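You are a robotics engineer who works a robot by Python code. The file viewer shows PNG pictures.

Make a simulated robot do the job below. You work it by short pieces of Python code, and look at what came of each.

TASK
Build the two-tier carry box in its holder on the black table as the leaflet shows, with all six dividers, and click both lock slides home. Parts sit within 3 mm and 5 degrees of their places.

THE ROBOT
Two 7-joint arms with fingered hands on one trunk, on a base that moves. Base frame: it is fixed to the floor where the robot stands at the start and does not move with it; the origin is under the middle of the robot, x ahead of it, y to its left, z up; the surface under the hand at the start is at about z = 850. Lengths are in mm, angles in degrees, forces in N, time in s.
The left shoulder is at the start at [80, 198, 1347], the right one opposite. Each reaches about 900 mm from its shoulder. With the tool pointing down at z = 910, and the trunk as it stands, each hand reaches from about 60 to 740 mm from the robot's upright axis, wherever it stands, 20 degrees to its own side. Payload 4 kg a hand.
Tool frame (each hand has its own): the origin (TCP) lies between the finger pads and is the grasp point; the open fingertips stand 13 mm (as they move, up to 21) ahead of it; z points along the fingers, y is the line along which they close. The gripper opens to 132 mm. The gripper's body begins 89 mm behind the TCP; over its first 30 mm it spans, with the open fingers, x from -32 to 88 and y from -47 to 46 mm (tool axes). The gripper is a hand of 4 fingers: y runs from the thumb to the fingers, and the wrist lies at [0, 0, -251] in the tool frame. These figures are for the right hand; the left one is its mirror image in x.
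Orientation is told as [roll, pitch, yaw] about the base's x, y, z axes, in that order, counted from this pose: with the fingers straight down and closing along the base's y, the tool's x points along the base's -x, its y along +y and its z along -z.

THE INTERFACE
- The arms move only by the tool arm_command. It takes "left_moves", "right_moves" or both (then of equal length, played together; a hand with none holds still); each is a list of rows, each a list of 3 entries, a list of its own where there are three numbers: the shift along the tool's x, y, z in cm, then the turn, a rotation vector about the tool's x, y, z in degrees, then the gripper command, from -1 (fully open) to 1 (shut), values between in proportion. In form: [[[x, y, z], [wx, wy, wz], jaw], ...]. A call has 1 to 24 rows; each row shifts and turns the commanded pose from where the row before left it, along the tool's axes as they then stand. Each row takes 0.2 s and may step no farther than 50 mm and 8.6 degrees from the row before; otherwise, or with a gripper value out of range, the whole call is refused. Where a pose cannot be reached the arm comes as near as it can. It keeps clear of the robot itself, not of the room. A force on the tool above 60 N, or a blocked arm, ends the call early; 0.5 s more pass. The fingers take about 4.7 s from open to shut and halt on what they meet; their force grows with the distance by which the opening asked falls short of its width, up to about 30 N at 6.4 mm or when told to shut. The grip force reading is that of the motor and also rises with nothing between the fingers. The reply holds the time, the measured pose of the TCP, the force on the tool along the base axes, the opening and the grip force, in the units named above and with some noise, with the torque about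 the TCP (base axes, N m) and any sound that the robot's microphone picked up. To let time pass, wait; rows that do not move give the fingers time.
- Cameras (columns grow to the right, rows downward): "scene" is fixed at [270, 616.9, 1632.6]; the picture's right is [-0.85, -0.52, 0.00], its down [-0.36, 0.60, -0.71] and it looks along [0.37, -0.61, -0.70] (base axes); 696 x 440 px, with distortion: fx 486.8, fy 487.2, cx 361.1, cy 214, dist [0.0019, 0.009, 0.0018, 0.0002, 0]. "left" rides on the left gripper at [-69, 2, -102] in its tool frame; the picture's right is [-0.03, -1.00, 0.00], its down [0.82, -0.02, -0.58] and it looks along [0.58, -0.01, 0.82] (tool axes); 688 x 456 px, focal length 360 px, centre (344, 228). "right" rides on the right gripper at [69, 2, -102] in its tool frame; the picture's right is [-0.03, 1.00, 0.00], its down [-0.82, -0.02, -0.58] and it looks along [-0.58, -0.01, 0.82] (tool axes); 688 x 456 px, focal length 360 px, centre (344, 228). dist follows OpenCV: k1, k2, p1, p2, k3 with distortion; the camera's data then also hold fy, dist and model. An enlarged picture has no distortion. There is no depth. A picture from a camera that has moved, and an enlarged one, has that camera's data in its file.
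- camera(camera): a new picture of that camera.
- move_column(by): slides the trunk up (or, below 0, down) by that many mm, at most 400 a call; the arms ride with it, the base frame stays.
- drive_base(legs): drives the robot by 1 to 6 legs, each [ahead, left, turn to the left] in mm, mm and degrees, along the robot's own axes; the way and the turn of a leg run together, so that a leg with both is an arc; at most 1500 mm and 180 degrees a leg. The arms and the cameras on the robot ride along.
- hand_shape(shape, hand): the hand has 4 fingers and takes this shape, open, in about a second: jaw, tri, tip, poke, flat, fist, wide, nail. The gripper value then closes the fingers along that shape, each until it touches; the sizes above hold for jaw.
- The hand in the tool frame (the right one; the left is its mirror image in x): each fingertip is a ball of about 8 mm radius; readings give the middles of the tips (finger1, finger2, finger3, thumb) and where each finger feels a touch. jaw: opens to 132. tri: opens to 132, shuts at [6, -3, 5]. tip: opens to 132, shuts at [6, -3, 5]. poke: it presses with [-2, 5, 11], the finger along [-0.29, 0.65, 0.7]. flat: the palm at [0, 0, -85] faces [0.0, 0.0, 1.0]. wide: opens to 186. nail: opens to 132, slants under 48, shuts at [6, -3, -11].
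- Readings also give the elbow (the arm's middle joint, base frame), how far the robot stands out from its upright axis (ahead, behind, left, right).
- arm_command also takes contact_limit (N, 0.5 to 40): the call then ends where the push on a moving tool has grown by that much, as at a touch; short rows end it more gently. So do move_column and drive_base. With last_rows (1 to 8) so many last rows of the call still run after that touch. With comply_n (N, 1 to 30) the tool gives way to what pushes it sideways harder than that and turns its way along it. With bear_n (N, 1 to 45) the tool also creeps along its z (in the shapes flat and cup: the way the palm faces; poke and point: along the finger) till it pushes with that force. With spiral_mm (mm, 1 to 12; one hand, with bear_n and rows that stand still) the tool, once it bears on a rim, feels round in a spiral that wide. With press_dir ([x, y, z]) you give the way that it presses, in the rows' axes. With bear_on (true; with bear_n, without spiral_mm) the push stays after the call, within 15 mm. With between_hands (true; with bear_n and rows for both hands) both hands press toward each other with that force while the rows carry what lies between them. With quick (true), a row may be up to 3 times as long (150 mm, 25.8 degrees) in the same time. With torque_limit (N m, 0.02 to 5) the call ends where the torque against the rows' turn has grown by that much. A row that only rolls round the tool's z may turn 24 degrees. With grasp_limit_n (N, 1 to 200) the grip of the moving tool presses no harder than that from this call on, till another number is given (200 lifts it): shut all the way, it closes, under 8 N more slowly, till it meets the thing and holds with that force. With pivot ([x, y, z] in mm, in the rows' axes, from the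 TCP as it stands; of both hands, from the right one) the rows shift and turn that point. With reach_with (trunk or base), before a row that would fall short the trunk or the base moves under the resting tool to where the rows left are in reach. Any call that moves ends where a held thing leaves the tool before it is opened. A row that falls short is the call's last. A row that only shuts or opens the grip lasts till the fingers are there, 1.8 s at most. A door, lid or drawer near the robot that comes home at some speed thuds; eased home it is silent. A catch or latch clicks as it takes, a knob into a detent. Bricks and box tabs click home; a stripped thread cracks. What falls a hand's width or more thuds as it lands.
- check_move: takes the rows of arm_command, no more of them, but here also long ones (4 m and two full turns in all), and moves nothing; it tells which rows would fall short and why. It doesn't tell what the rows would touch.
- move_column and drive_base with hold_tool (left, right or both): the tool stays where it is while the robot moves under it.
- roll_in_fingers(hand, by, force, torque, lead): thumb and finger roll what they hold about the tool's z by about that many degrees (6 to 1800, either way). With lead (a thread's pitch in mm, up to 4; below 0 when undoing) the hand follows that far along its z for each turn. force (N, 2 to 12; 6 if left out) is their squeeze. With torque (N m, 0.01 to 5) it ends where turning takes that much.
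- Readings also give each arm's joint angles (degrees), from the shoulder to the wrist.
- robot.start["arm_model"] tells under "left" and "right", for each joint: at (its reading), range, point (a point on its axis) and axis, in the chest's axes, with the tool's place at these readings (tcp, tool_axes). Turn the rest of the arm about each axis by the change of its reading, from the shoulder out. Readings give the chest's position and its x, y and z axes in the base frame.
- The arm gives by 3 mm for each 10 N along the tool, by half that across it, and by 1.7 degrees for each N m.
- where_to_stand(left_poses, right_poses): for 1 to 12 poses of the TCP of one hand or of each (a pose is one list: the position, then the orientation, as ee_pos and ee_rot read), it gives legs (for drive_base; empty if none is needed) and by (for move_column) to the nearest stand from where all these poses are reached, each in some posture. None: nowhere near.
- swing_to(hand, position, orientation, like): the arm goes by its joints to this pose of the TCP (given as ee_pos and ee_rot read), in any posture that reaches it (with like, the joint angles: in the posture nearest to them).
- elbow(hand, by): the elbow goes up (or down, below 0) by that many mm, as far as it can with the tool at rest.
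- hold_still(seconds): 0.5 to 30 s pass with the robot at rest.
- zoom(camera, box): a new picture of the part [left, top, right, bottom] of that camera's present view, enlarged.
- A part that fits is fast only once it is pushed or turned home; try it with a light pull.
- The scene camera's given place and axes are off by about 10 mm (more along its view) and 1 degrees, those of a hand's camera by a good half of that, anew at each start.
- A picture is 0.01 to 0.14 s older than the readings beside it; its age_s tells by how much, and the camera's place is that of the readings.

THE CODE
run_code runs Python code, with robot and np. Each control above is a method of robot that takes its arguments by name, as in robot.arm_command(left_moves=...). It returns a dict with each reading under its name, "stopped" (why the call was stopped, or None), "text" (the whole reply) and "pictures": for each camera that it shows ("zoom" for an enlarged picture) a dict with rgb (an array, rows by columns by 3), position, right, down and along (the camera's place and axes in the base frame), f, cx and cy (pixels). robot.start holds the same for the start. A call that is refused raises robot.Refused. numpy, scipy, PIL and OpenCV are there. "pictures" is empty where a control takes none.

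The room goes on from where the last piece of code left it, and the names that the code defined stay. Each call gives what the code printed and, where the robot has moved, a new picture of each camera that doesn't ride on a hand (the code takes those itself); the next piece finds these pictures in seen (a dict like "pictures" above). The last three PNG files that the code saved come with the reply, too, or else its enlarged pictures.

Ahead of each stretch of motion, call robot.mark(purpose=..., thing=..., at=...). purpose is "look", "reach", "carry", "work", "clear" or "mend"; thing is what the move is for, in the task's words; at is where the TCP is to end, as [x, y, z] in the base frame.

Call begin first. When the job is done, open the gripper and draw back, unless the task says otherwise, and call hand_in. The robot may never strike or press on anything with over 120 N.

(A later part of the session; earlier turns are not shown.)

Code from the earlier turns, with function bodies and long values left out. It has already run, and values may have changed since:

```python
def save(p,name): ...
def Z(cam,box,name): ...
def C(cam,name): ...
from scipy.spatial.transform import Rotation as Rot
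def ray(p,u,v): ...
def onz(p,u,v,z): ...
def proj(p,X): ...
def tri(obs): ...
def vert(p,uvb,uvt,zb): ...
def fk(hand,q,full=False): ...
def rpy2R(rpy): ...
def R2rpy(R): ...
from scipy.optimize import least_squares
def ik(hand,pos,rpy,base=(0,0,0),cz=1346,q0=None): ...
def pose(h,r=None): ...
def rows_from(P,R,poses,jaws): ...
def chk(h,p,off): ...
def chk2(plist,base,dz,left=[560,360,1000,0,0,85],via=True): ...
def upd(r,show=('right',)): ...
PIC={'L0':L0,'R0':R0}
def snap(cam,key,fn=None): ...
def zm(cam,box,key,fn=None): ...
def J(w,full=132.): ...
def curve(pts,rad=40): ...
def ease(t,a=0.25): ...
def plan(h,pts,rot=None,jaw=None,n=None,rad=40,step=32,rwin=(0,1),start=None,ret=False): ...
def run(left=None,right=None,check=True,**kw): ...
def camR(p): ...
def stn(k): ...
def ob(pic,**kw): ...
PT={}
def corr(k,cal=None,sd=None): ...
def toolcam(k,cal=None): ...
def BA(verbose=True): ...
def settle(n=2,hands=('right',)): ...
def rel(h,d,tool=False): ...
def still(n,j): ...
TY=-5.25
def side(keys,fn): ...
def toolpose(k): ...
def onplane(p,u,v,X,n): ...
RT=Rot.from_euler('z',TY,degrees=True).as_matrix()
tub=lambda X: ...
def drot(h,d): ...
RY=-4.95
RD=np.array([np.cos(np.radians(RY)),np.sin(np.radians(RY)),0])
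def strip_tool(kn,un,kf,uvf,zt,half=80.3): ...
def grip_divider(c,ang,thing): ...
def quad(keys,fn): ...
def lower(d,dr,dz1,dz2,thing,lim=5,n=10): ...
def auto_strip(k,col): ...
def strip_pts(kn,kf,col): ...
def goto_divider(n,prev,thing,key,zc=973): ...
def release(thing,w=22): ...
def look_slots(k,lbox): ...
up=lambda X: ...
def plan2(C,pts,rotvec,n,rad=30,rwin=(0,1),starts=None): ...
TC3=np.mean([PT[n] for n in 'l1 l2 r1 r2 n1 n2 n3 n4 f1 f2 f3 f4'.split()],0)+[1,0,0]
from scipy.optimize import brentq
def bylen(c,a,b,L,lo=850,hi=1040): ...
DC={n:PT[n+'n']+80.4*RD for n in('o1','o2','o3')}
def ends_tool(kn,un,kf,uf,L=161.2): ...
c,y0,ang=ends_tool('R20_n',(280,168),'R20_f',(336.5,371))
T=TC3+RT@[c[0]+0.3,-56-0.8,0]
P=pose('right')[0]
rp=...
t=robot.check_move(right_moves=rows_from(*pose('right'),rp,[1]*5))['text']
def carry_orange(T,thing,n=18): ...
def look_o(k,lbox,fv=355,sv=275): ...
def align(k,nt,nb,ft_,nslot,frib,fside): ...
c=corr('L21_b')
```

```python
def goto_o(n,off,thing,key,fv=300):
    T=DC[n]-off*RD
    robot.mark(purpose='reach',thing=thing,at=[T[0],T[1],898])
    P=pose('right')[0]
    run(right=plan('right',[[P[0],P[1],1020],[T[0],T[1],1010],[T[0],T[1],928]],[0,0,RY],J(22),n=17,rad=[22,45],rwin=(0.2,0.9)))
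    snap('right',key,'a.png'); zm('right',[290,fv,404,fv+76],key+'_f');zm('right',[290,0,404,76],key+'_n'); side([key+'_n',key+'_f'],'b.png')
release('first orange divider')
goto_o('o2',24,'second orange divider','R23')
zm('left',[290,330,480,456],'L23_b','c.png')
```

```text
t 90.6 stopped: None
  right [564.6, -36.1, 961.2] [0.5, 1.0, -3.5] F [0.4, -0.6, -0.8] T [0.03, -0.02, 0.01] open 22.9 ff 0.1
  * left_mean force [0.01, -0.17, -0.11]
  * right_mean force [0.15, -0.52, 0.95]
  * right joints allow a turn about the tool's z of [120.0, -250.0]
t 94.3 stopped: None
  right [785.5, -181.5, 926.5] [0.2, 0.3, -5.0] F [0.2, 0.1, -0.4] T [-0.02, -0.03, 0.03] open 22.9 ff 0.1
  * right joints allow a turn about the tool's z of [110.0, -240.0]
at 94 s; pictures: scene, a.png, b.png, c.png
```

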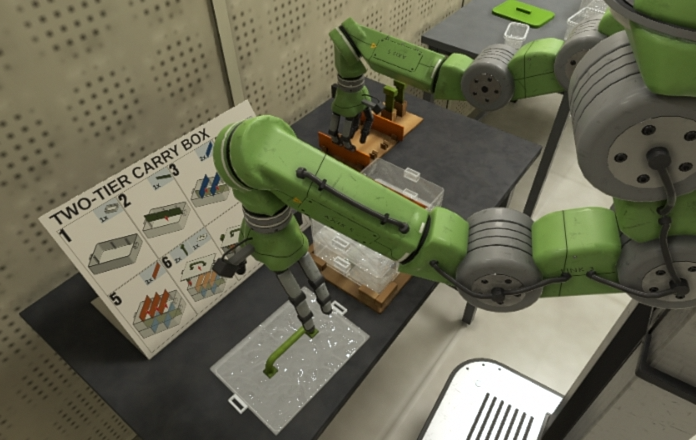

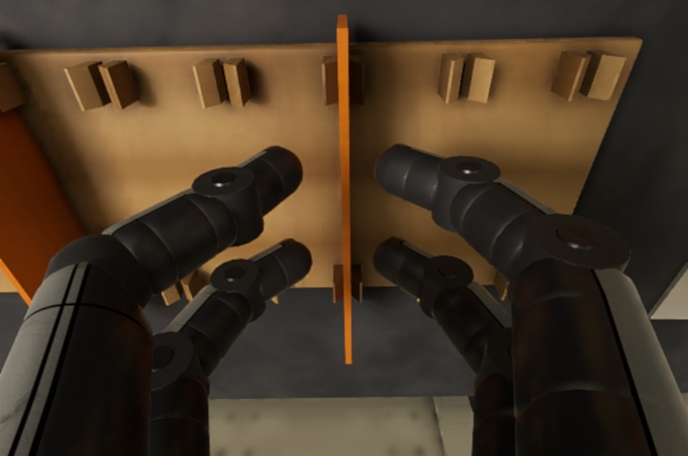

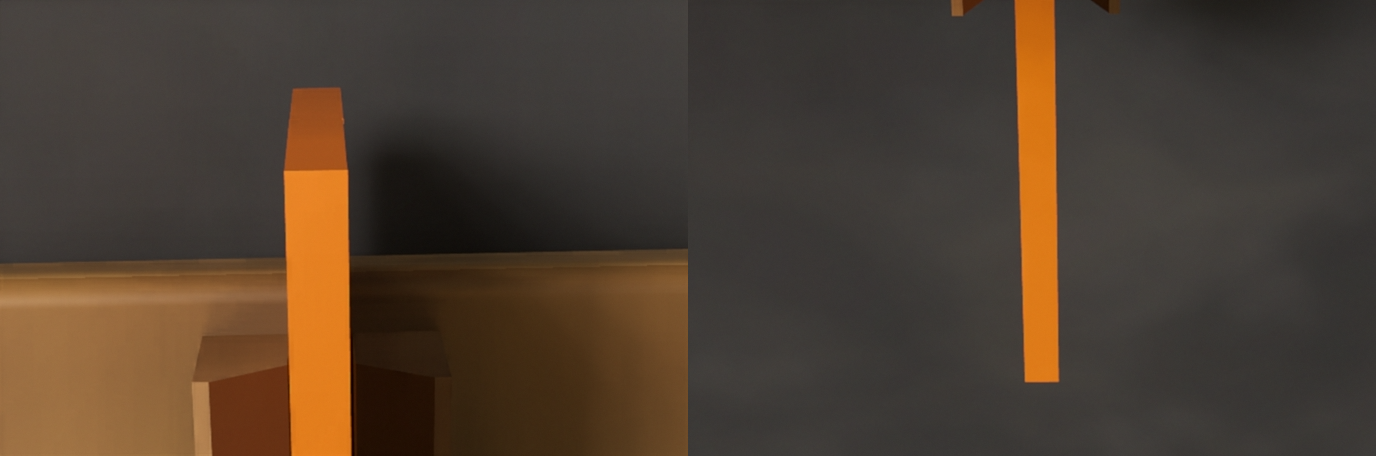

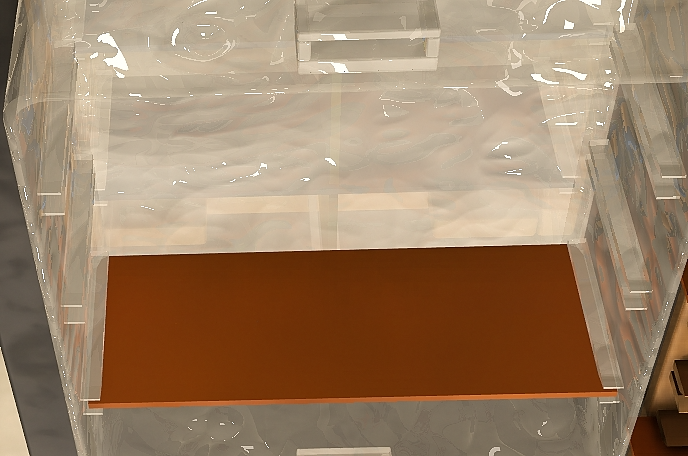

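```python
c,y0,ang=ends_tool('R23_n',(316.5,170.5),'R23_f',(353.5,382))
grip_divider([0,y0],ang,'second orange divider')
def carry_orange(T,thing,n=18):
    P=pose('right')[0]
    robot.mark(purpose='carry',thing=thing,at=[T[0],T[1],960])
    d=np.r_[(T-P)[:2],0];d/=np.linalg.norm(d)
    run(right=plan('right',[[P[0],P[1],985],np.r_[P[:2],1036]+d*35,[T[0],T[1],1036],[T[0],T[1],1020]],[0,0.9,TY+0.3],n=n,rad=[25,25,16],rwin=(0.3,0.9)))
T=TC3+RT@[c[0]+2.0,-0.6,0]
carry_orange(T,'second orange divider',19)
look_o('24',[290,330,480,456])
```

```text
near [56.3  2.3 19.5] far [-104.9    1.7   19.5] centre [-24.3   2.   19.5] y0 2.06 ang 0.19
t 96.7 stopped: None
  right [786.4, -180.5, 896.8] [-0.2, -0.1, -5.0] F [-0.2, -0.2, -0.7] T [-0.01, 0.01, 0.05] open 0.0 ff 24.8
  * left_mean force [0.12, 0.02, -0.19]
  * right_mean force [-0.55, 0.33, 0.52]
  * right_touch [[17.6, 2.5, 4.7], [-17.8, 2.5, 4.1], [-18.1, -1.4, 3.8], [19.5, -1.3, 5.1]]
  * right joints allow a turn about the tool's z of [110.0, -240.0]
t 101.1 stopped: None
  right [567.8, 18.3, 1020.3] [0.1, 1.0, -5.2] F [-0.5, 0.5, -0.9] T [0.02, 0.0, -0.01] open 0.0 ff 25.2
  * right_touch [[18.1, 1.7, 5.0], [-17.6, 1.9, 4.0], [-17.2, -1.2, 3.3], [18.7, -1.1, 5.2]]
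  * right joints allow a turn about the tool's z of [110.0, -250.0]
at 101 s; pictures: scene, a.png, b.png, c.png
```

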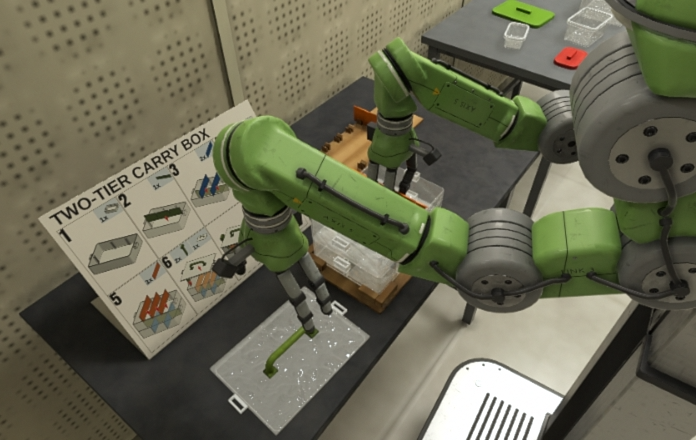

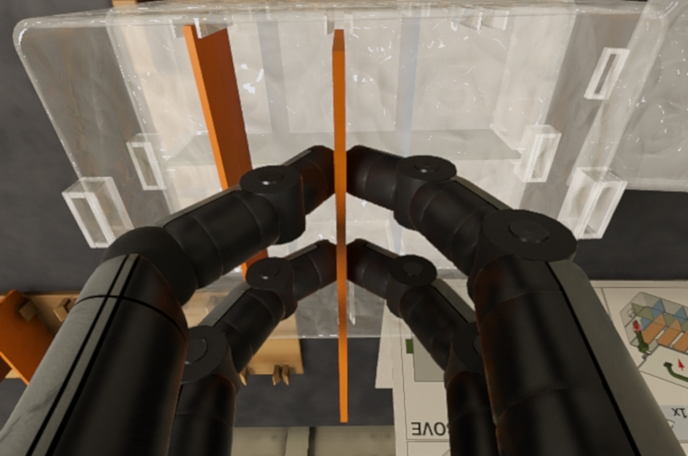

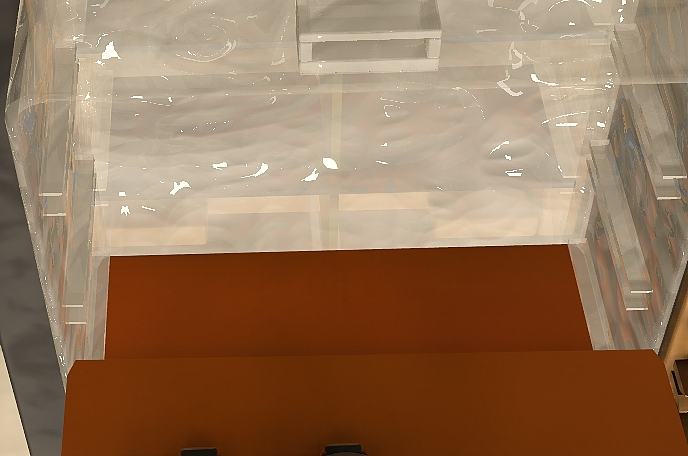

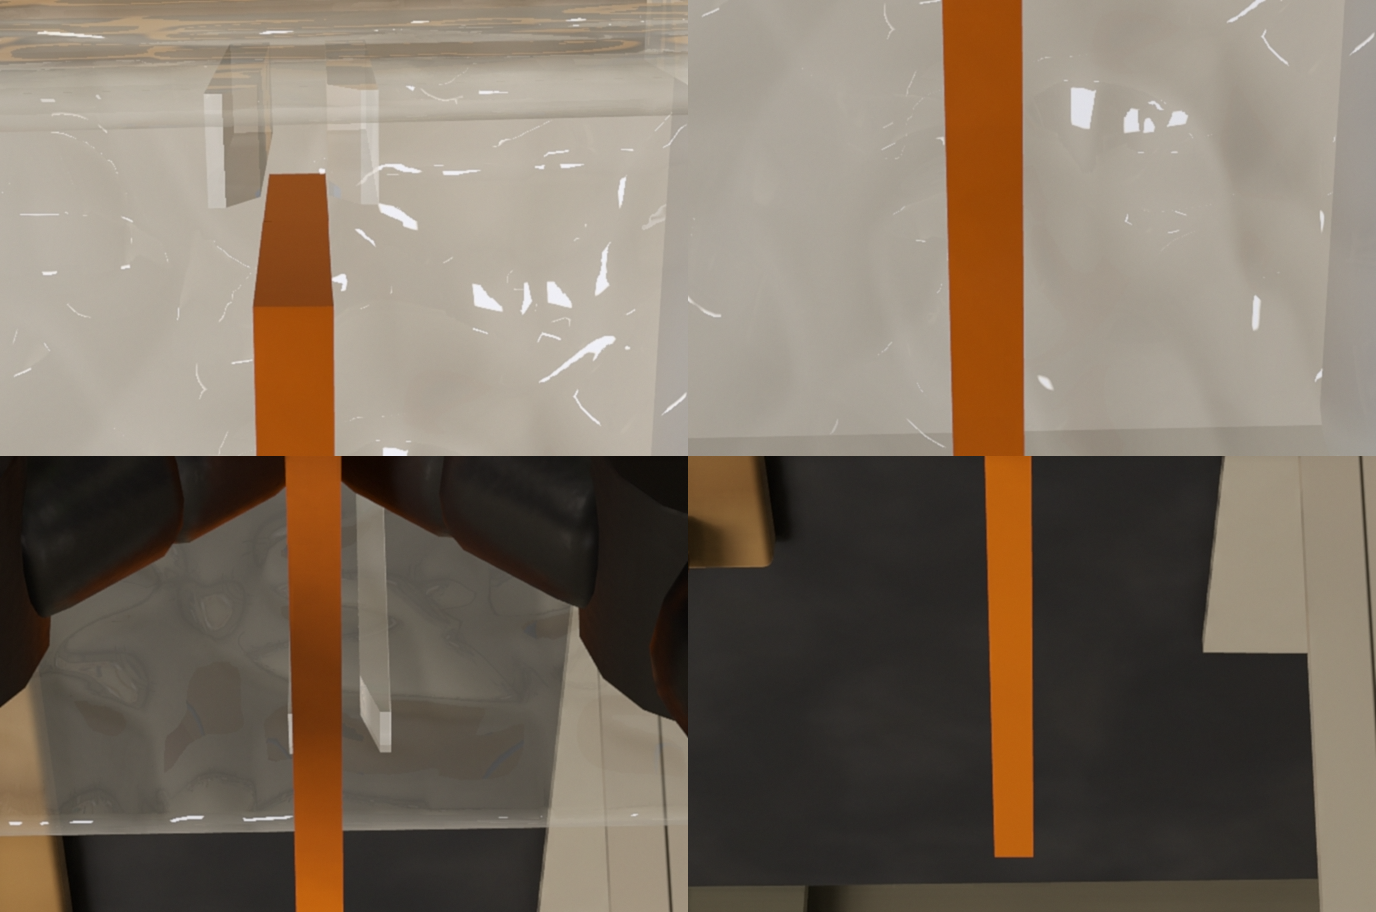

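```python
align('R24',(293.5,306),(297.5,174),(326,401),(294,206),(385,256),1)
c=corr('L24_b');print([tub(onz(c,*uv,967.5)) for uv in[(83,305),(85,322),(630,293),(625,310)]],[tub(onplane(c,*uv,TC3+RT@[0,0,0],RT[:,1])) for uv in[(75,360),(654,349)]])
```

```text
near [ 55.4   1.5 -11.2] far [-105.7   -0.8  -11.2] centre [-25.1   0.4 -11.2] y0 0.73 ang 0.82
bottom near [54.7  1.1 32.8] tilt -0.51 pitch -0.96 slots [51.2  0.6 48.6] [-101.4    0.6   48.6] centre [-25.1   0.6  48.6] ys 0.62 ang 0.03
near gap: wall at 57.2, end at 54.7
=> dx -0.82 dy -0.02 dyaw 0.80 droll 0.51
[array([-76.2,   5.4, 967.5]), array([-76.5,  -4. , 967.5]), array([ 77.9,   2.5, 967.5]), array([ 77.8,  -6.8, 967.5])] [array([-78.1,  -0. , 979.9]), array([ 80.8,   0. , 981.7])]
at 101 s; pictures: none, as the robot has not moved
```

```python
r=lower([-0.9,-0.2],[0.3,0.0,0.8],4,60,'second orange divider')
snap('right','R25','a.png'); zm('left',[290,330,480,456],'L25_b','b.png')
```

```text
t 104.9 stopped: stopped in row 12 (right hand): the force on the tool changed by as much as was asked; the commanded pose now lies on the row's line, as far along as the tool got
  right [568.9, 18.6, 959.8] [0.4, 0.7, -4.4] F [0.1, -0.2, 1.2] T [0.03, 0.03, 0.03] open 0.0 ff 24.8
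  * right_touch [[18.1, 1.9, 4.9], [-18.1, 2.1, 3.9], [-18.6, -0.4, 3.8], [19.8, -1.5, 5.2]]
  * right joints allow a turn about the tool's z of [110.0, -260.0]
  * stopped in row 12 (right hand) the force on the tool changed by as much as was asked; the commanded pose now lies on the row's line, as far along as the tool got
at 105 s; pictures: scene, a.png, b.png
```

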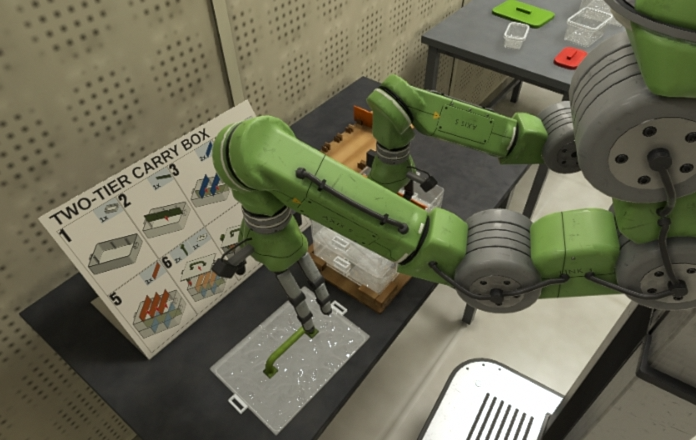

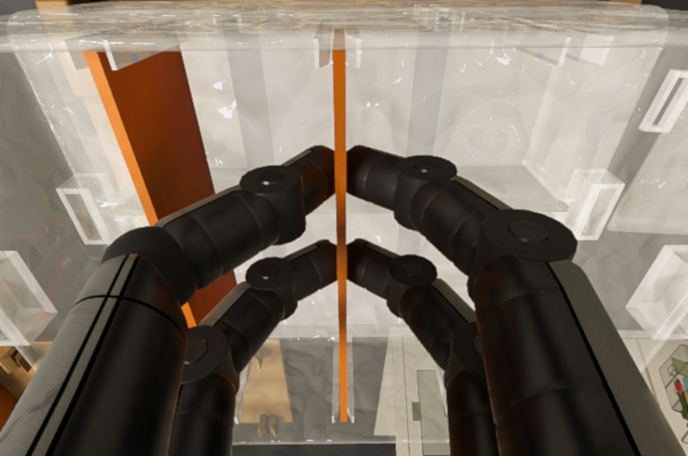

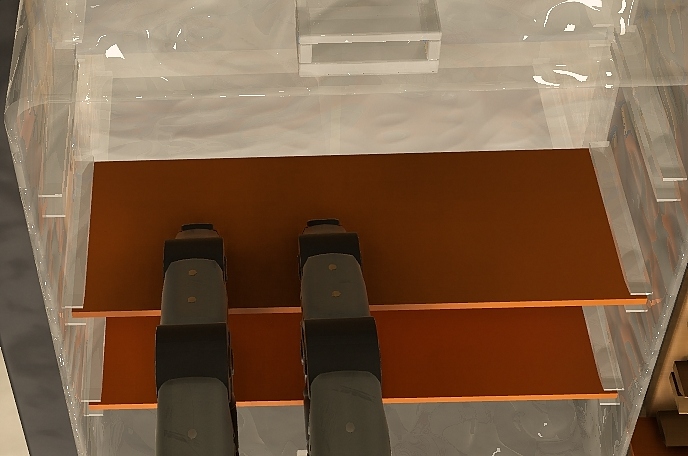

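```python
G=DC['o3']-47*RD; T=TC3+RT@[-45.5,55.4,0]; P=pose('right')[0]
rp=[(np.array(p,float),rpy2R([0,0,-5])) for p in [[P[0],P[1],1020],[G[0],G[1],1010],[G[0],G[1],897],[G[0],G[1],1036],[T[0],T[1],1036],[T[0],T[1],958]]]
t=robot.check_move(right_moves=rows_from(*pose('right'),rp,[1]*6))['text'];print(t)
assert 'fall short' not in t
release('second orange divider')
goto_o('o3',47,'third orange divider','R26',320)
zm('right',[290,60,404,136],'R26_n'); side(['R26_n','R26_f'],'b.png'); zm('scene',[360,65,440,145],'S_26','c.png')
```

```text
every row is in reach
right fingertips at the last pose, as now bent (base frame): [[534.0, 85.0, 953.0], [570.0, 81.0, 954.0], [569.0, 69.0, 954.0], [532.0, 73.0, 954.0]]
t 106.3 stopped: None
  right [568.5, 18.5, 959.8] [0.4, 0.6, -4.2] F [0.5, -0.2, 0.3] T [-0.03, -0.01, 0.01] open 21.1 ff 0.0
  * left_mean force [-0.31, -0.13, 0.05]
  * right_mean force [0.01, 0.09, 0.39]
  * right joints allow a turn about the tool's z of [110.0, -260.0]
t 110.2 stopped: None
  right [750.5, -327.2, 927.6] [-0.1, 0.5, -5.1] F [0.0, -0.8, -0.6] T [-0.02, 0.01, 0.0] open 21.0 ff 0.1
  * right joints allow a turn about the tool's z of [130.0, -220.0]
at 110 s; pictures: scene, a.png, b.png, c.png
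```

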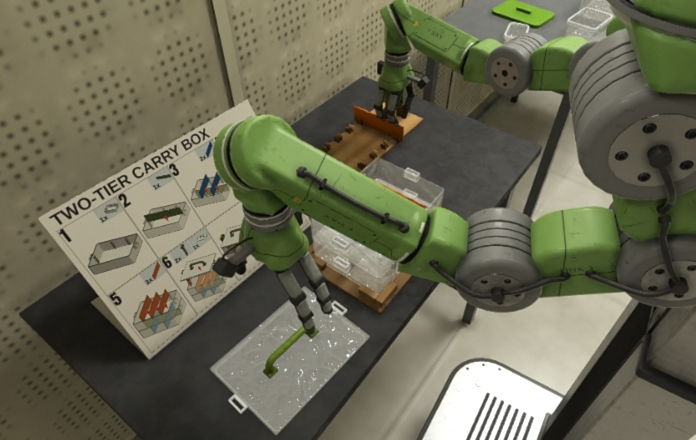

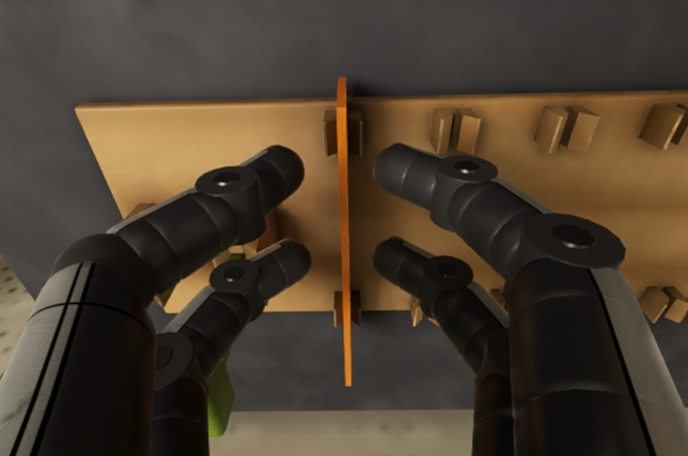

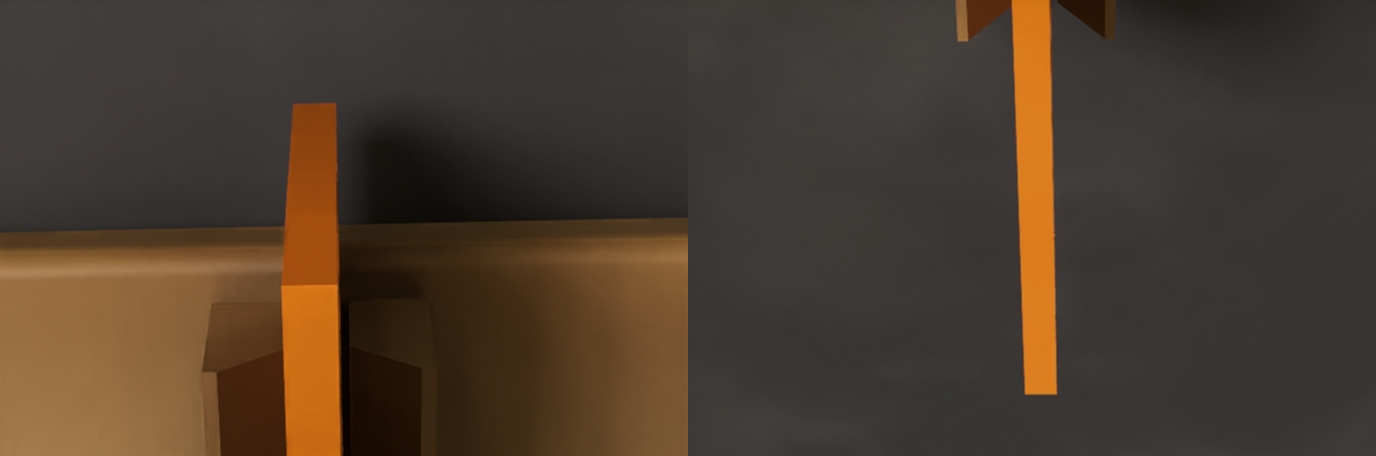

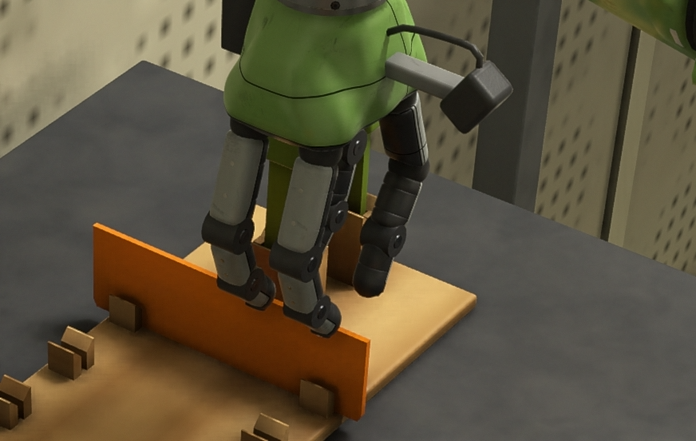

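```python
c,y0,ang=ends_tool('R26_n',(310,285),'R26_f',(353,394))
T=rel('right',[c[0]+47.8,y0-0.6,0],True); T[2]=897.5
robot.mark(purpose='reach',thing='third orange divider',at=T.tolist())
r=run(right=plan('right',[T],[0,0.2,-5.0],J(16),n=4),contact_limit=4)
assert r['stopped'] is None and 'right_touch' not in r
r=run(right=still(2,1),grasp_limit_n=25)
assert len(r['right_touch'])==4
T=TC3+RT@[-46,55.2,0]
carry_orange(T,'third orange divider',23)
snap('right','R27','a.png'); zm('left',[280,330,490,456],'L27_b','b.png')
zm('right',[290,375,404,451],'R27_f');zm('right',[290,60,404,136],'R27_n'); zm('right',[290,295,404,371],'R27_s'); zm('right',[290,110,404,186],'R27_m')
quad(['R27'+s for s in('_n','_m','_s','_f')],'c.png')
```

```text
near [33.6  1.3 20.3] far [-127.6    1.3   20.3] centre [-47.    1.3  20.3] y0 1.34 ang 0.00
t 111.7 stopped: None
  right [748.8, -327.8, 898.9] [0.2, 0.0, -5.1] F [0.1, 0.1, -1.1] T [-0.03, 0.02, 0.01] open 16.0 ff 0.0
  * right joints allow a turn about the tool's z of [130.0, -220.0]
t 113.4 stopped: None
  right [747.7, -326.4, 897.3] [0.2, 0.0, -5.0] F [0.2, -0.4, -0.3] T [0.01, -0.03, 0.0] open 0.0 ff 25.6
  * left_mean force [-0.06, 0.11, -0.06]
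  * right_mean force [-0.09, 0.04, -0.04]
  * right_touch [[18.3, 1.8, 3.8], [-17.5, 0.7, 3.8], [-17.2, -2.5, 3.5], [17.9, -1.1, 3.6]]
  * right joints allow a turn about the tool's z of [130.0, -220.0]
t 118.8 stopped: None
  right [552.7, 76.9, 1016.6] [-0.1, 0.4, -5.1] F [-0.9, -0.4, -0.1] T [-0.02, 0.0, -0.01] open 0.1 ff 24.9
  * right_touch [[17.0, 1.5, 3.6], [-18.1, 0.6, 3.6], [-17.5, -2.6, 3.6], [18.0, -1.0, 4.3]]
  * right joints allow a turn about the tool's z of [110.0, -260.0]
at 119 s; pictures: scene, a.png, b.png, c.png
```

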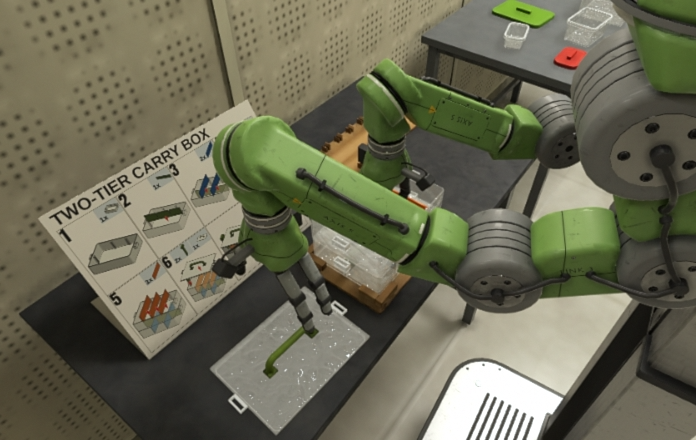

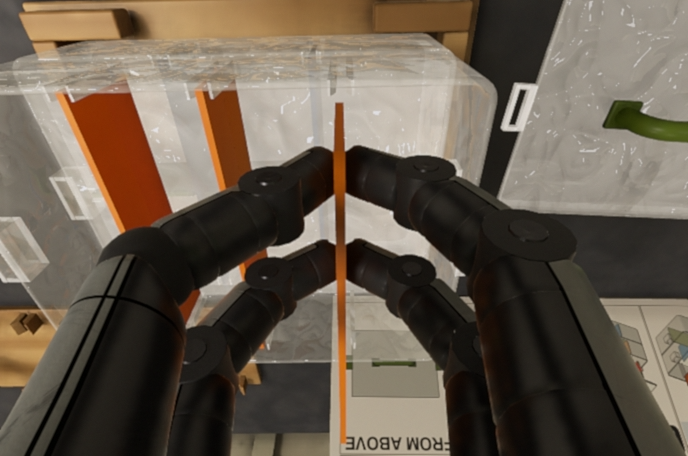

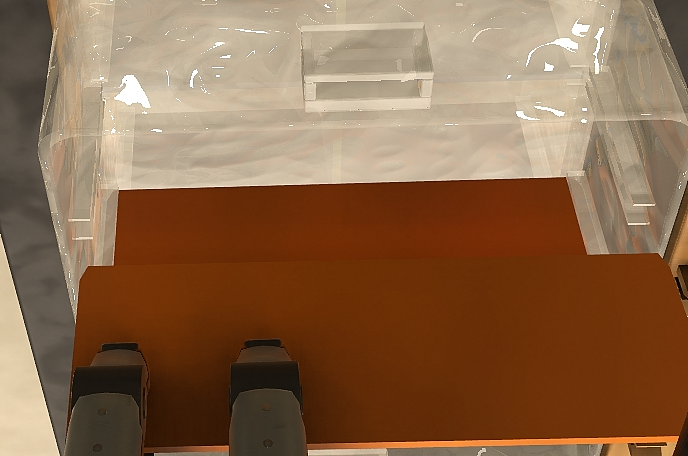

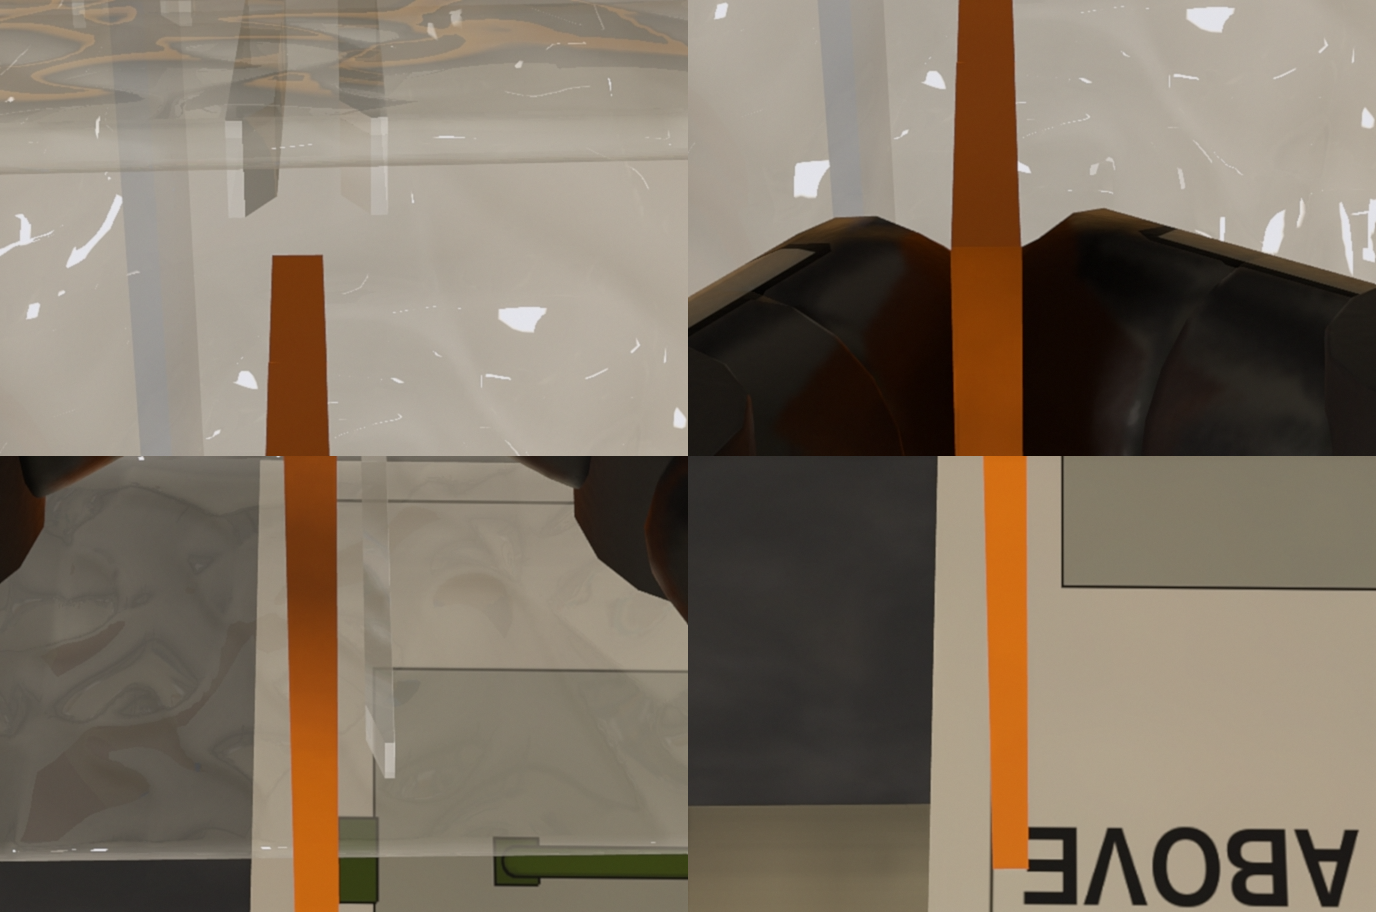

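```python
dv=PIC['R27_n']['cy']-PIC['R27_m']['cy'];print(dv)
align('R27',(298.5,246+dv),(298,255),(322.5,413),(308,215.5),(390,287),1)
c=corr('L27_b');print([tub(onz(c,*uv,967.5)) for uv in[(90,219),(93,237),(634,206),(628,224)]],[tub(onplane(c,*uv,TC3+RT@[0,56,0],RT[:,1])) for uv in[(88,266),(658,253)]])
zm('right',[490,50,688,180],'R27_l','a.png'); zm('left',[270,0,430,240],'L27_l','b.png')
```

```text
300.0
near [ 32.    1.  -10.8] far [-129.2   -1.6  -10.8] centre [-48.6  -0.3 -10.8] y0 0.50 ang 0.93
bottom near [31.5  0.5 33.2] tilt -0.71 pitch -0.62 slots [30.2  0.9 46.2] [-122.4    0.9   46.2] centre [-46.1   0.9  46.2] ys 0.94 ang 0.01
near gap: wall at 36.2, end at 31.5
=> dx -3.05 dy 0.57 dyaw 0.92 droll 0.71
[array([-75.6,  61.3, 967.5]), array([-75.7,  52.1, 967.5]), array([ 78.7,  58.8, 967.5]), array([ 78.4,  49.7, 967.5])] [array([-75.9,  56. , 978.4]), array([ 82.,  56., 980.])]
at 119 s; pictures: a.png, b.png
```

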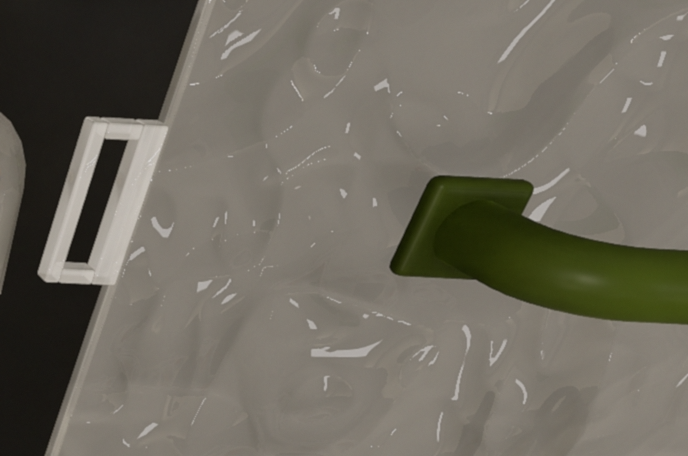

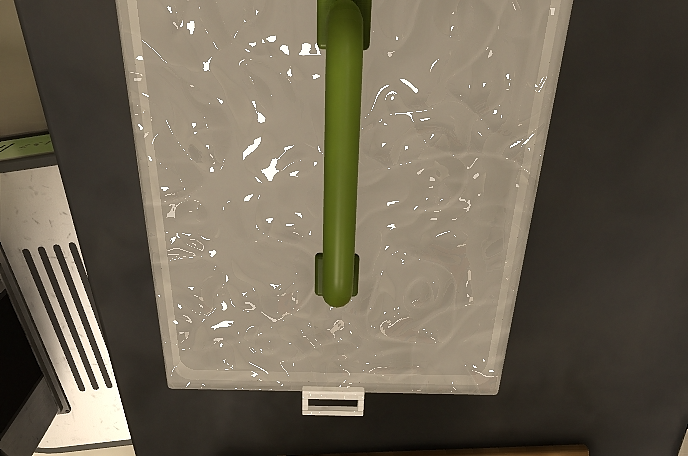

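```python
r=lower([-2.8,0.3],[0.5,0.2,0.9],0.5,60,'third orange divider')
snap('right','R28','a.png'); zm('left',[280,310,490,446],'L28_b','b.png')
c=corr('L27_l')
zlid=PT['lidA'][2]
print(PT['lidA'],PT['lidB'])
E=[onz(c,*uv,zlid) for uv in[(168,388),(498,395),(116,0),(574,0)]];print(E,np.linalg.norm(E[0]-E[1]),np.degrees(np.arctan2(*(E[1]-E[0])[[1,0]])),-np.degrees(np.arctan2(*((E[2]+E[3])-(E[0]+E[1]))[:2])))
LY=-9.0;RL=Rot.from_euler('z',LY,degrees=True).as_matrix()
LC=(PT['lidA']+PT['lidB'])/2+RL@[0,127.8,0];print(LC,(E[0]+E[1])/2+RL@[0,114.5,0])
print('bar',[RL.T@(onplane(corr(k),u,v,LC,RL[:,0])-LC) for k,u,v in[('R27_l',680,251),('R27_l',680,323),('L17_b',5,196),('L17_b',5,267),('S_D',340,174),('S_D',352,188)]])
print('bar dia',np.linalg.norm(onz(c,325,150,886)-onz(c,358,150,886)))
```

```text
t 122.2 stopped: None
  right [548.7, 76.4, 958.9] [0.3, 0.8, -4.3] F [1.1, -0.7, 4.4] T [-0.01, -0.07, 0.03] open 0.1 ff 25.0
  * right_touch [[17.5, 1.2, 4.7], [-17.8, 0.5, 5.1], [-18.5, -2.4, 4.2], [19.0, -1.3, 4.5]]
  * right joints allow a turn about the tool's z of [100.0, -270.0]
[588.4 187.4 858.2] [556.6 192.6 858.3]
[array([492.1, 219.9, 858.2]), array([659.6, 191.3, 858.2]), array([519.7, 385.8, 858.2]), array([687.8, 361.9, 858.2])] 169.93687743525328 -9.695089296362083 -9.426508323677341
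[592.5 316.2 858.2] [593.8 318.7 858.2]
bar [array([-0. ,  3.1,  1.7]), array([ -0. , -31.5,  45.3]), array([-0. ,  4.3, 11.2]), array([  0. , -26.8,  52.9]), array([ 0. ,  5.2, 47. ]), array([ 0. , -1.7, 20.9])]
bar dia 12.43130918323336
at 122 s; pictures: scene, a.png, b.png
```

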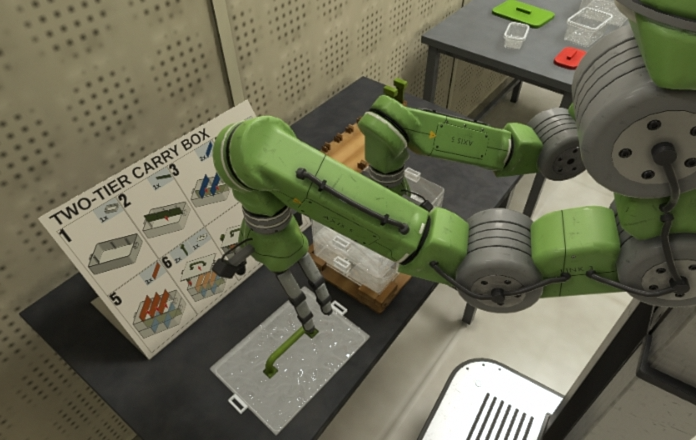

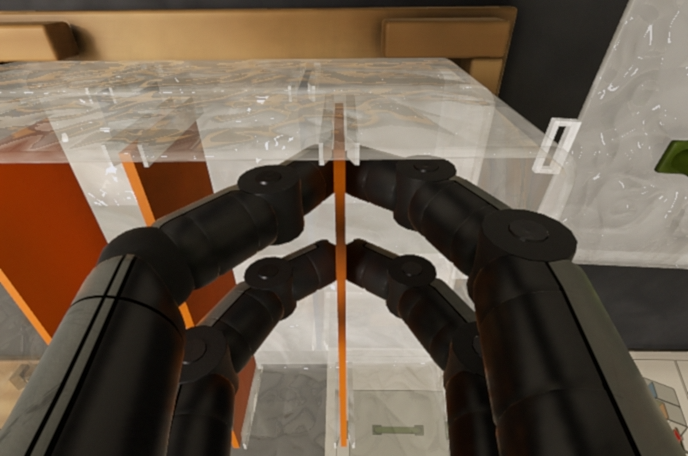

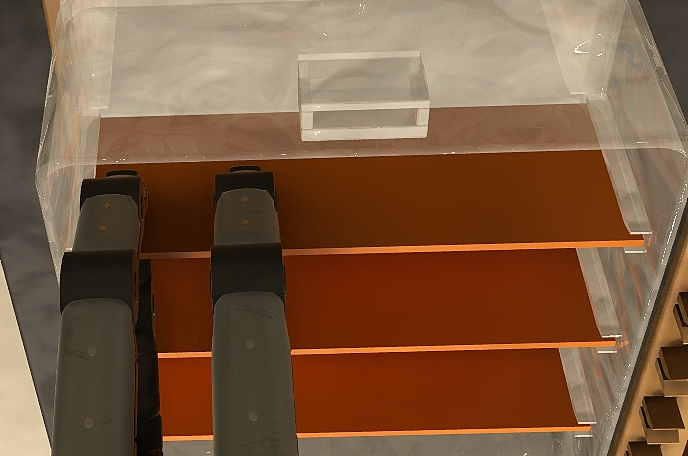

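```python
release('third orange divider')
LY=-9.4;RL=Rot.from_euler('z',LY,degrees=True).as_matrix();LC=np.array([593.0,317.5,0])
SL1=np.array([792.2,-384.1,961]);SL2=np.array([787.9,-431.2,961])
RR=Rot.from_euler('z',RY,degrees=True).as_matrix()
robot.mark(purpose='reach',thing='lid',at=[593,317.5,891])
P=pose('right')[0]
rr=plan('right',[[P[0],P[1],1022],[765,-350,1022]],[0,0,RY],J(22),n=18,rad=22,rwin=(0.2,0.9))
ll=still(4,-1)+plan('left',[LC+[0,0,925]],[0,0,90+LY],J(36),n=14)
run(left=ll,right=rr)
snap('left','L29','a.png');snap('right','R29','b.png');zm('scene',[290,140,470,310],'S_29','c.png')
```

```text
t 124.1 stopped: None
  right [548.8, 76.8, 959.3] [0.2, 0.9, -4.3] F [-0.2, 0.1, 0.5] T [0.03, 0.0, 0.03] open 23.2 ff 0.1
  * left_mean force [0.07, -0.07, 0.19]
  * right_mean force [0.17, -0.18, 0.52]
  * right joints allow a turn about the tool's z of [100.0, -270.0]
t 128.8 stopped: None
  left [594.0, 315.2, 925.3] [0.3, -0.1, 80.7] F [0.6, -0.6, 0.9] T [-0.03, -0.04, -0.01] open 35.0 ff 0.0
  right [767.4, -348.9, 1018.7] [0.3, 0.0, -4.8] F [-0.2, -0.7, 0.5] T [0.03, -0.02, 0.03] open 23.8 ff 0.0
  * left joints allow a turn about the tool's z of [100.0, -260.0]
  * right joints allow a turn about the tool's z of [150.0, -210.0]
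at 129 s; pictures: scene, a.png, b.png, c.png
```

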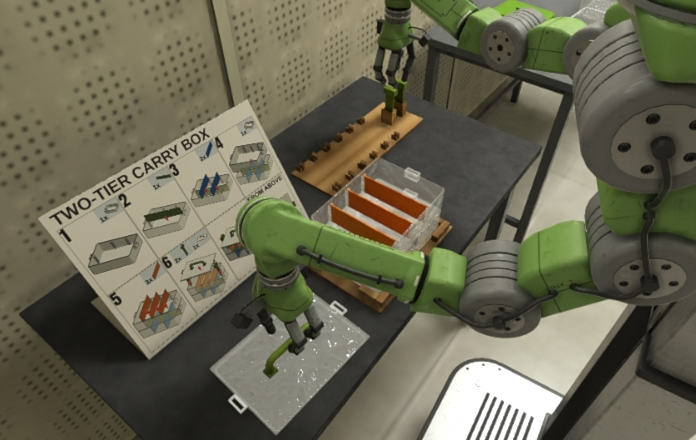

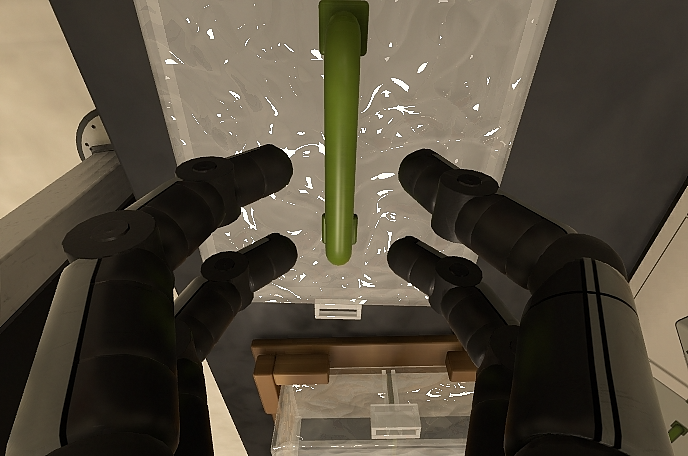

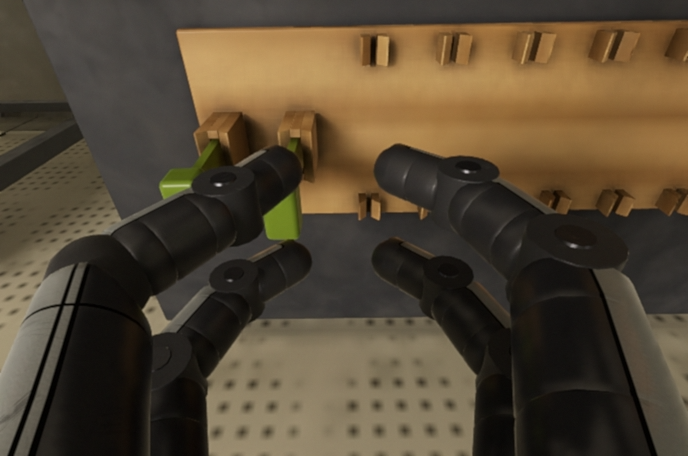

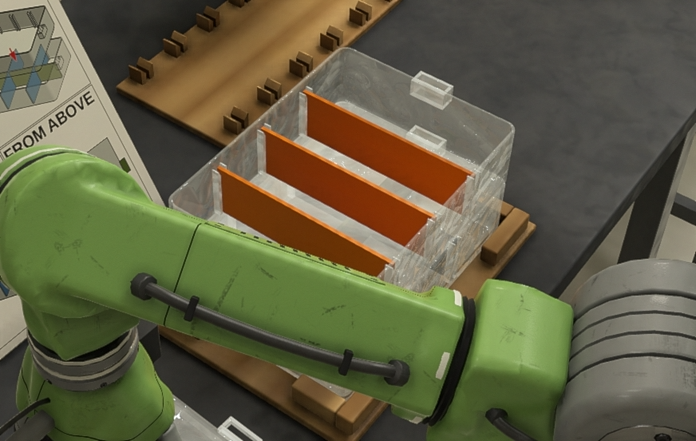

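```python
zm('left',[280,60,410,220],'L29_a','a.png'); zm('left',[280,280,400,340],'L29_b','b.png')
from scipy import ndimage as ni
def bar_edges(k,ys):
    c=corr(k); im=PIC[k]['rgb'].astype(float); g=(im[...,1]-im[...,2])/(im[...,1]+im[...,2]+1); out=[]
    for y in ys:
        a,b=proj(c,[LC+RL@[0,y,888],LC+RL@[0,y+1,888]]); d=(b-a)/np.linalg.norm(b-a); nrm=np.array([-d[1],d[0]])
        t=np.arange(-90,90,0.25); pts=a+t[:,None]*nrm
        ok=(pts[:,0]>1)&(pts[:,0]<im.shape[1]-2)&(pts[:,1]>1)&(pts[:,1]<im.shape[0]-2)
        m=(ni.map_coordinates(g,[pts[:,1],pts[:,0]],order=1)>0.3)&ok
        if not ok[len(t)//2] or not m.any(): continue
        l,n=ni.label(ni.binary_closing(m,iterations=30)); i=l[len(t)//2]
        if i==0: continue
        w=np.where(l==i)[0]
        if ok[max(w[0]-4,0)] and ok[min(w[-1]+4,len(t)-1)]: out+=[(k,*pts[w[0]]),(k,*pts[w[-1]])]
    return out
ED=sum([bar_edges(k,np.arange(-22,23,4)) for k in('L29_a','L27_l','L4_c','S_D','R27_l','L17_b')],[])
rays=[ray(corr(k),u,v) for k,u,v in ED]
def fb(x):
    A=LC+RL@[x[0],0,x[1]]; a=RL[:,1]
    return [abs((o-A)@np.cross(d,a))/np.linalg.norm(np.cross(d,a))-x[2] for o,d in rays]
s=least_squares(fb,[0,888,6],loss='soft_l1',f_scale=0.3);print(s.x)
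for k in('L29_a','L27_l','L4_c','S_D','R27_l','L17_b'): print(k,np.array([r for r,e in zip(s.fun,ED) if e[0]==k])[:8])
P,R=toolpose('L29');print(P,[R.T@(LC+RL@[s.x[0],y,s.x[1]]-P) for y in(-20,20)])
```

```text
[ -0.1 892.7   6.1]
L29_a [ 1.2 -0.6  1.1 -0.6  1.1 -0.6  1.1 -0.6]
L27_l [-0.5  0.9 -0.4  0.8 -0.7  1.  -0.6  0.8]
L4_c [0.3 0.1 0.2 0.2 0.2 0.2 0.2 0.2]
S_D [-0.6 -0.3 -0.6 -0.3 -0.5 -0.2 -0.5 -0.3]
R27_l [ 3.  -2.6]
L17_b [0.  0.5 0.  0.5 0.  0.5]
[593.2 314.6 925.8] [array([17.2,  0.8, 33.1]), array([-22.8,   0.7,  33.1])]
at 129 s; pictures: a.png, b.png
```

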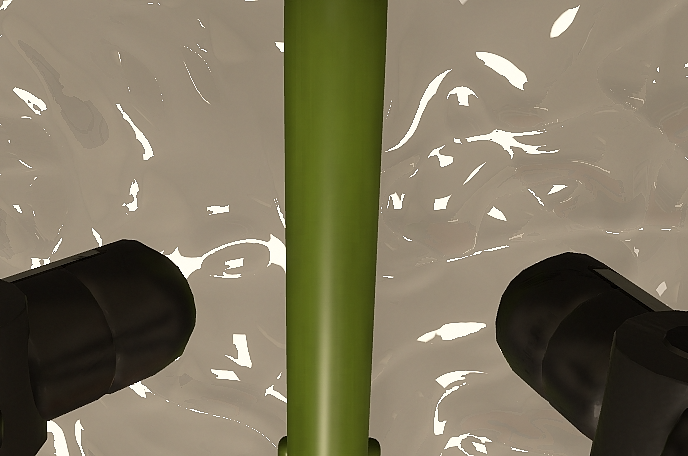

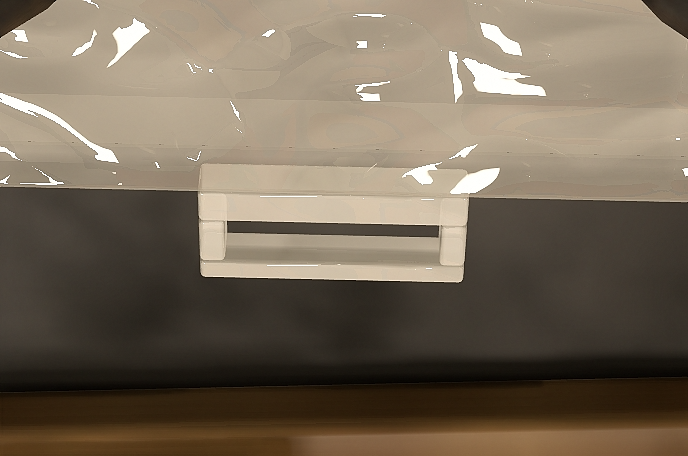

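```python
print([onz(toolcam('L29_b'),*uv,67.4) for uv in[(200,276),(464,282)]])
T=rel('left',[-2,1.5,0],True);T[2]=896.2
robot.mark(purpose='reach',thing='lid',at=T.tolist())
r=run(left=plan('left',[T],[0,0,90+LY],J(24),n=4)+still(2,1),grasp_limit_n=22)
print(r['left_fingertips'])
snap('left','L30','a.png');zm('scene',[230,290,380,420],'S_30','b.png'); zm('left',[280,310,400,370],'L30_b')
```

```text
[array([127.3,  17.7,  67.4]), array([127.7, -14.8,  67.4])]
t 131.4 stopped: None
  left [592.3, 319.4, 897.2] [-0.3, 0.0, 80.8] F [0.3, -0.9, 0.8] T [-0.03, 0.0, -0.01] open 9.6 ff 22.5
  * left_mean force [-0.09, -0.39, 0.17]
  * left_touch [[-17.6, 7.1, 3.0], [17.9, 6.1, 1.9], [17.8, -6.6, 1.6], [-18.1, -5.4, 2.9]]
  * right_mean force [-0.02, -0.11, 0.04]
  * left joints allow a turn about the tool's z of [110.0, -250.0]
[[-17.7, 11.1, 4.7], [17.9, 11.1, 4.4], [17.9, -10.3, 3.9], [-18.6, -9.9, 3.9]]
at 131 s; pictures: scene, a.png, b.png
```

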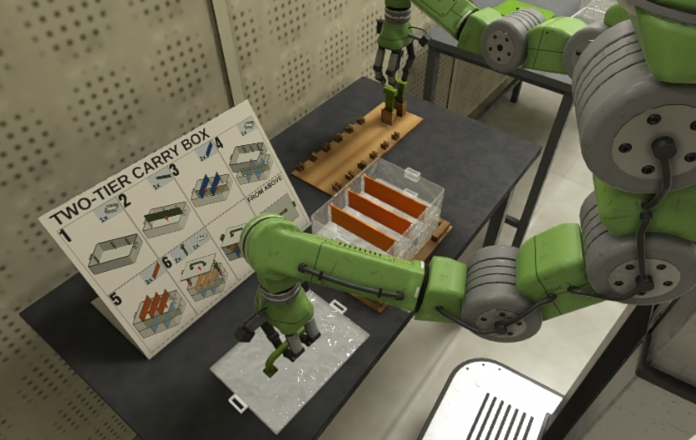

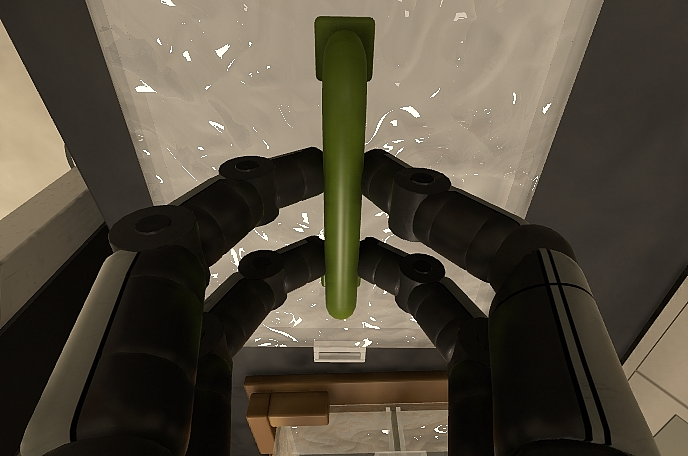

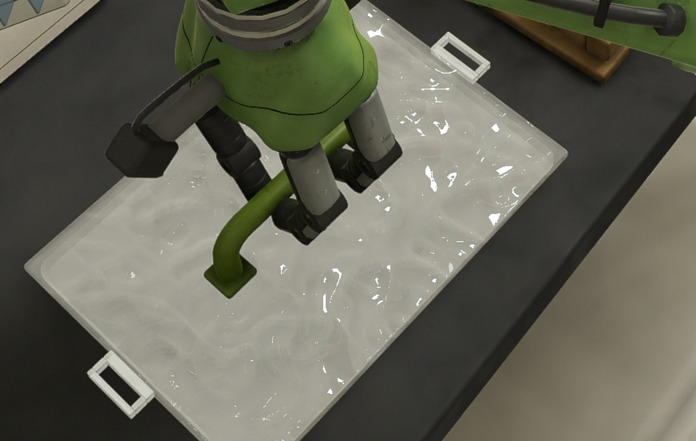

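```python
P=pose('left')[0]; off=RL.T@(P-LC); print(off)
T=TC3+RT@[off[0]+0.4,off[1]-0.5,0]
robot.mark(purpose='carry',thing='lid',at=[T[0],T[1],1018])
r=run(left=plan('left',[[P[0],P[1],1044],[T[0],T[1],1044],[T[0],T[1],1030]],[0,0,90+TY],n=21,rad=[25,14],rwin=(0.35,0.9)))
snap('left','L31','a.png');zm('scene',[290,140,470,310],'S_31','b.png'); zm('left',[280,310,400,370],'L31_b'); side(['L30_b','L31_b'],'c.png')
```

```text
[ -1.    1.8 897.2]
t 136.7 stopped: None
  left [591.6, 17.6, 1029.4] [-0.1, -0.2, 84.2] F [0.2, -0.8, -0.3] T [-0.06, 0.01, 0.01] open 9.6 ff 22.2
  * left_touch [[-17.8, 7.5, 3.0], [18.4, 6.0, 1.9], [17.4, -7.0, 2.1], [-17.7, -5.9, 2.5]]
  * left joints allow a turn about the tool's z of [140.0, -220.0]
at 137 s; pictures: scene, a.png, b.png, c.png
```

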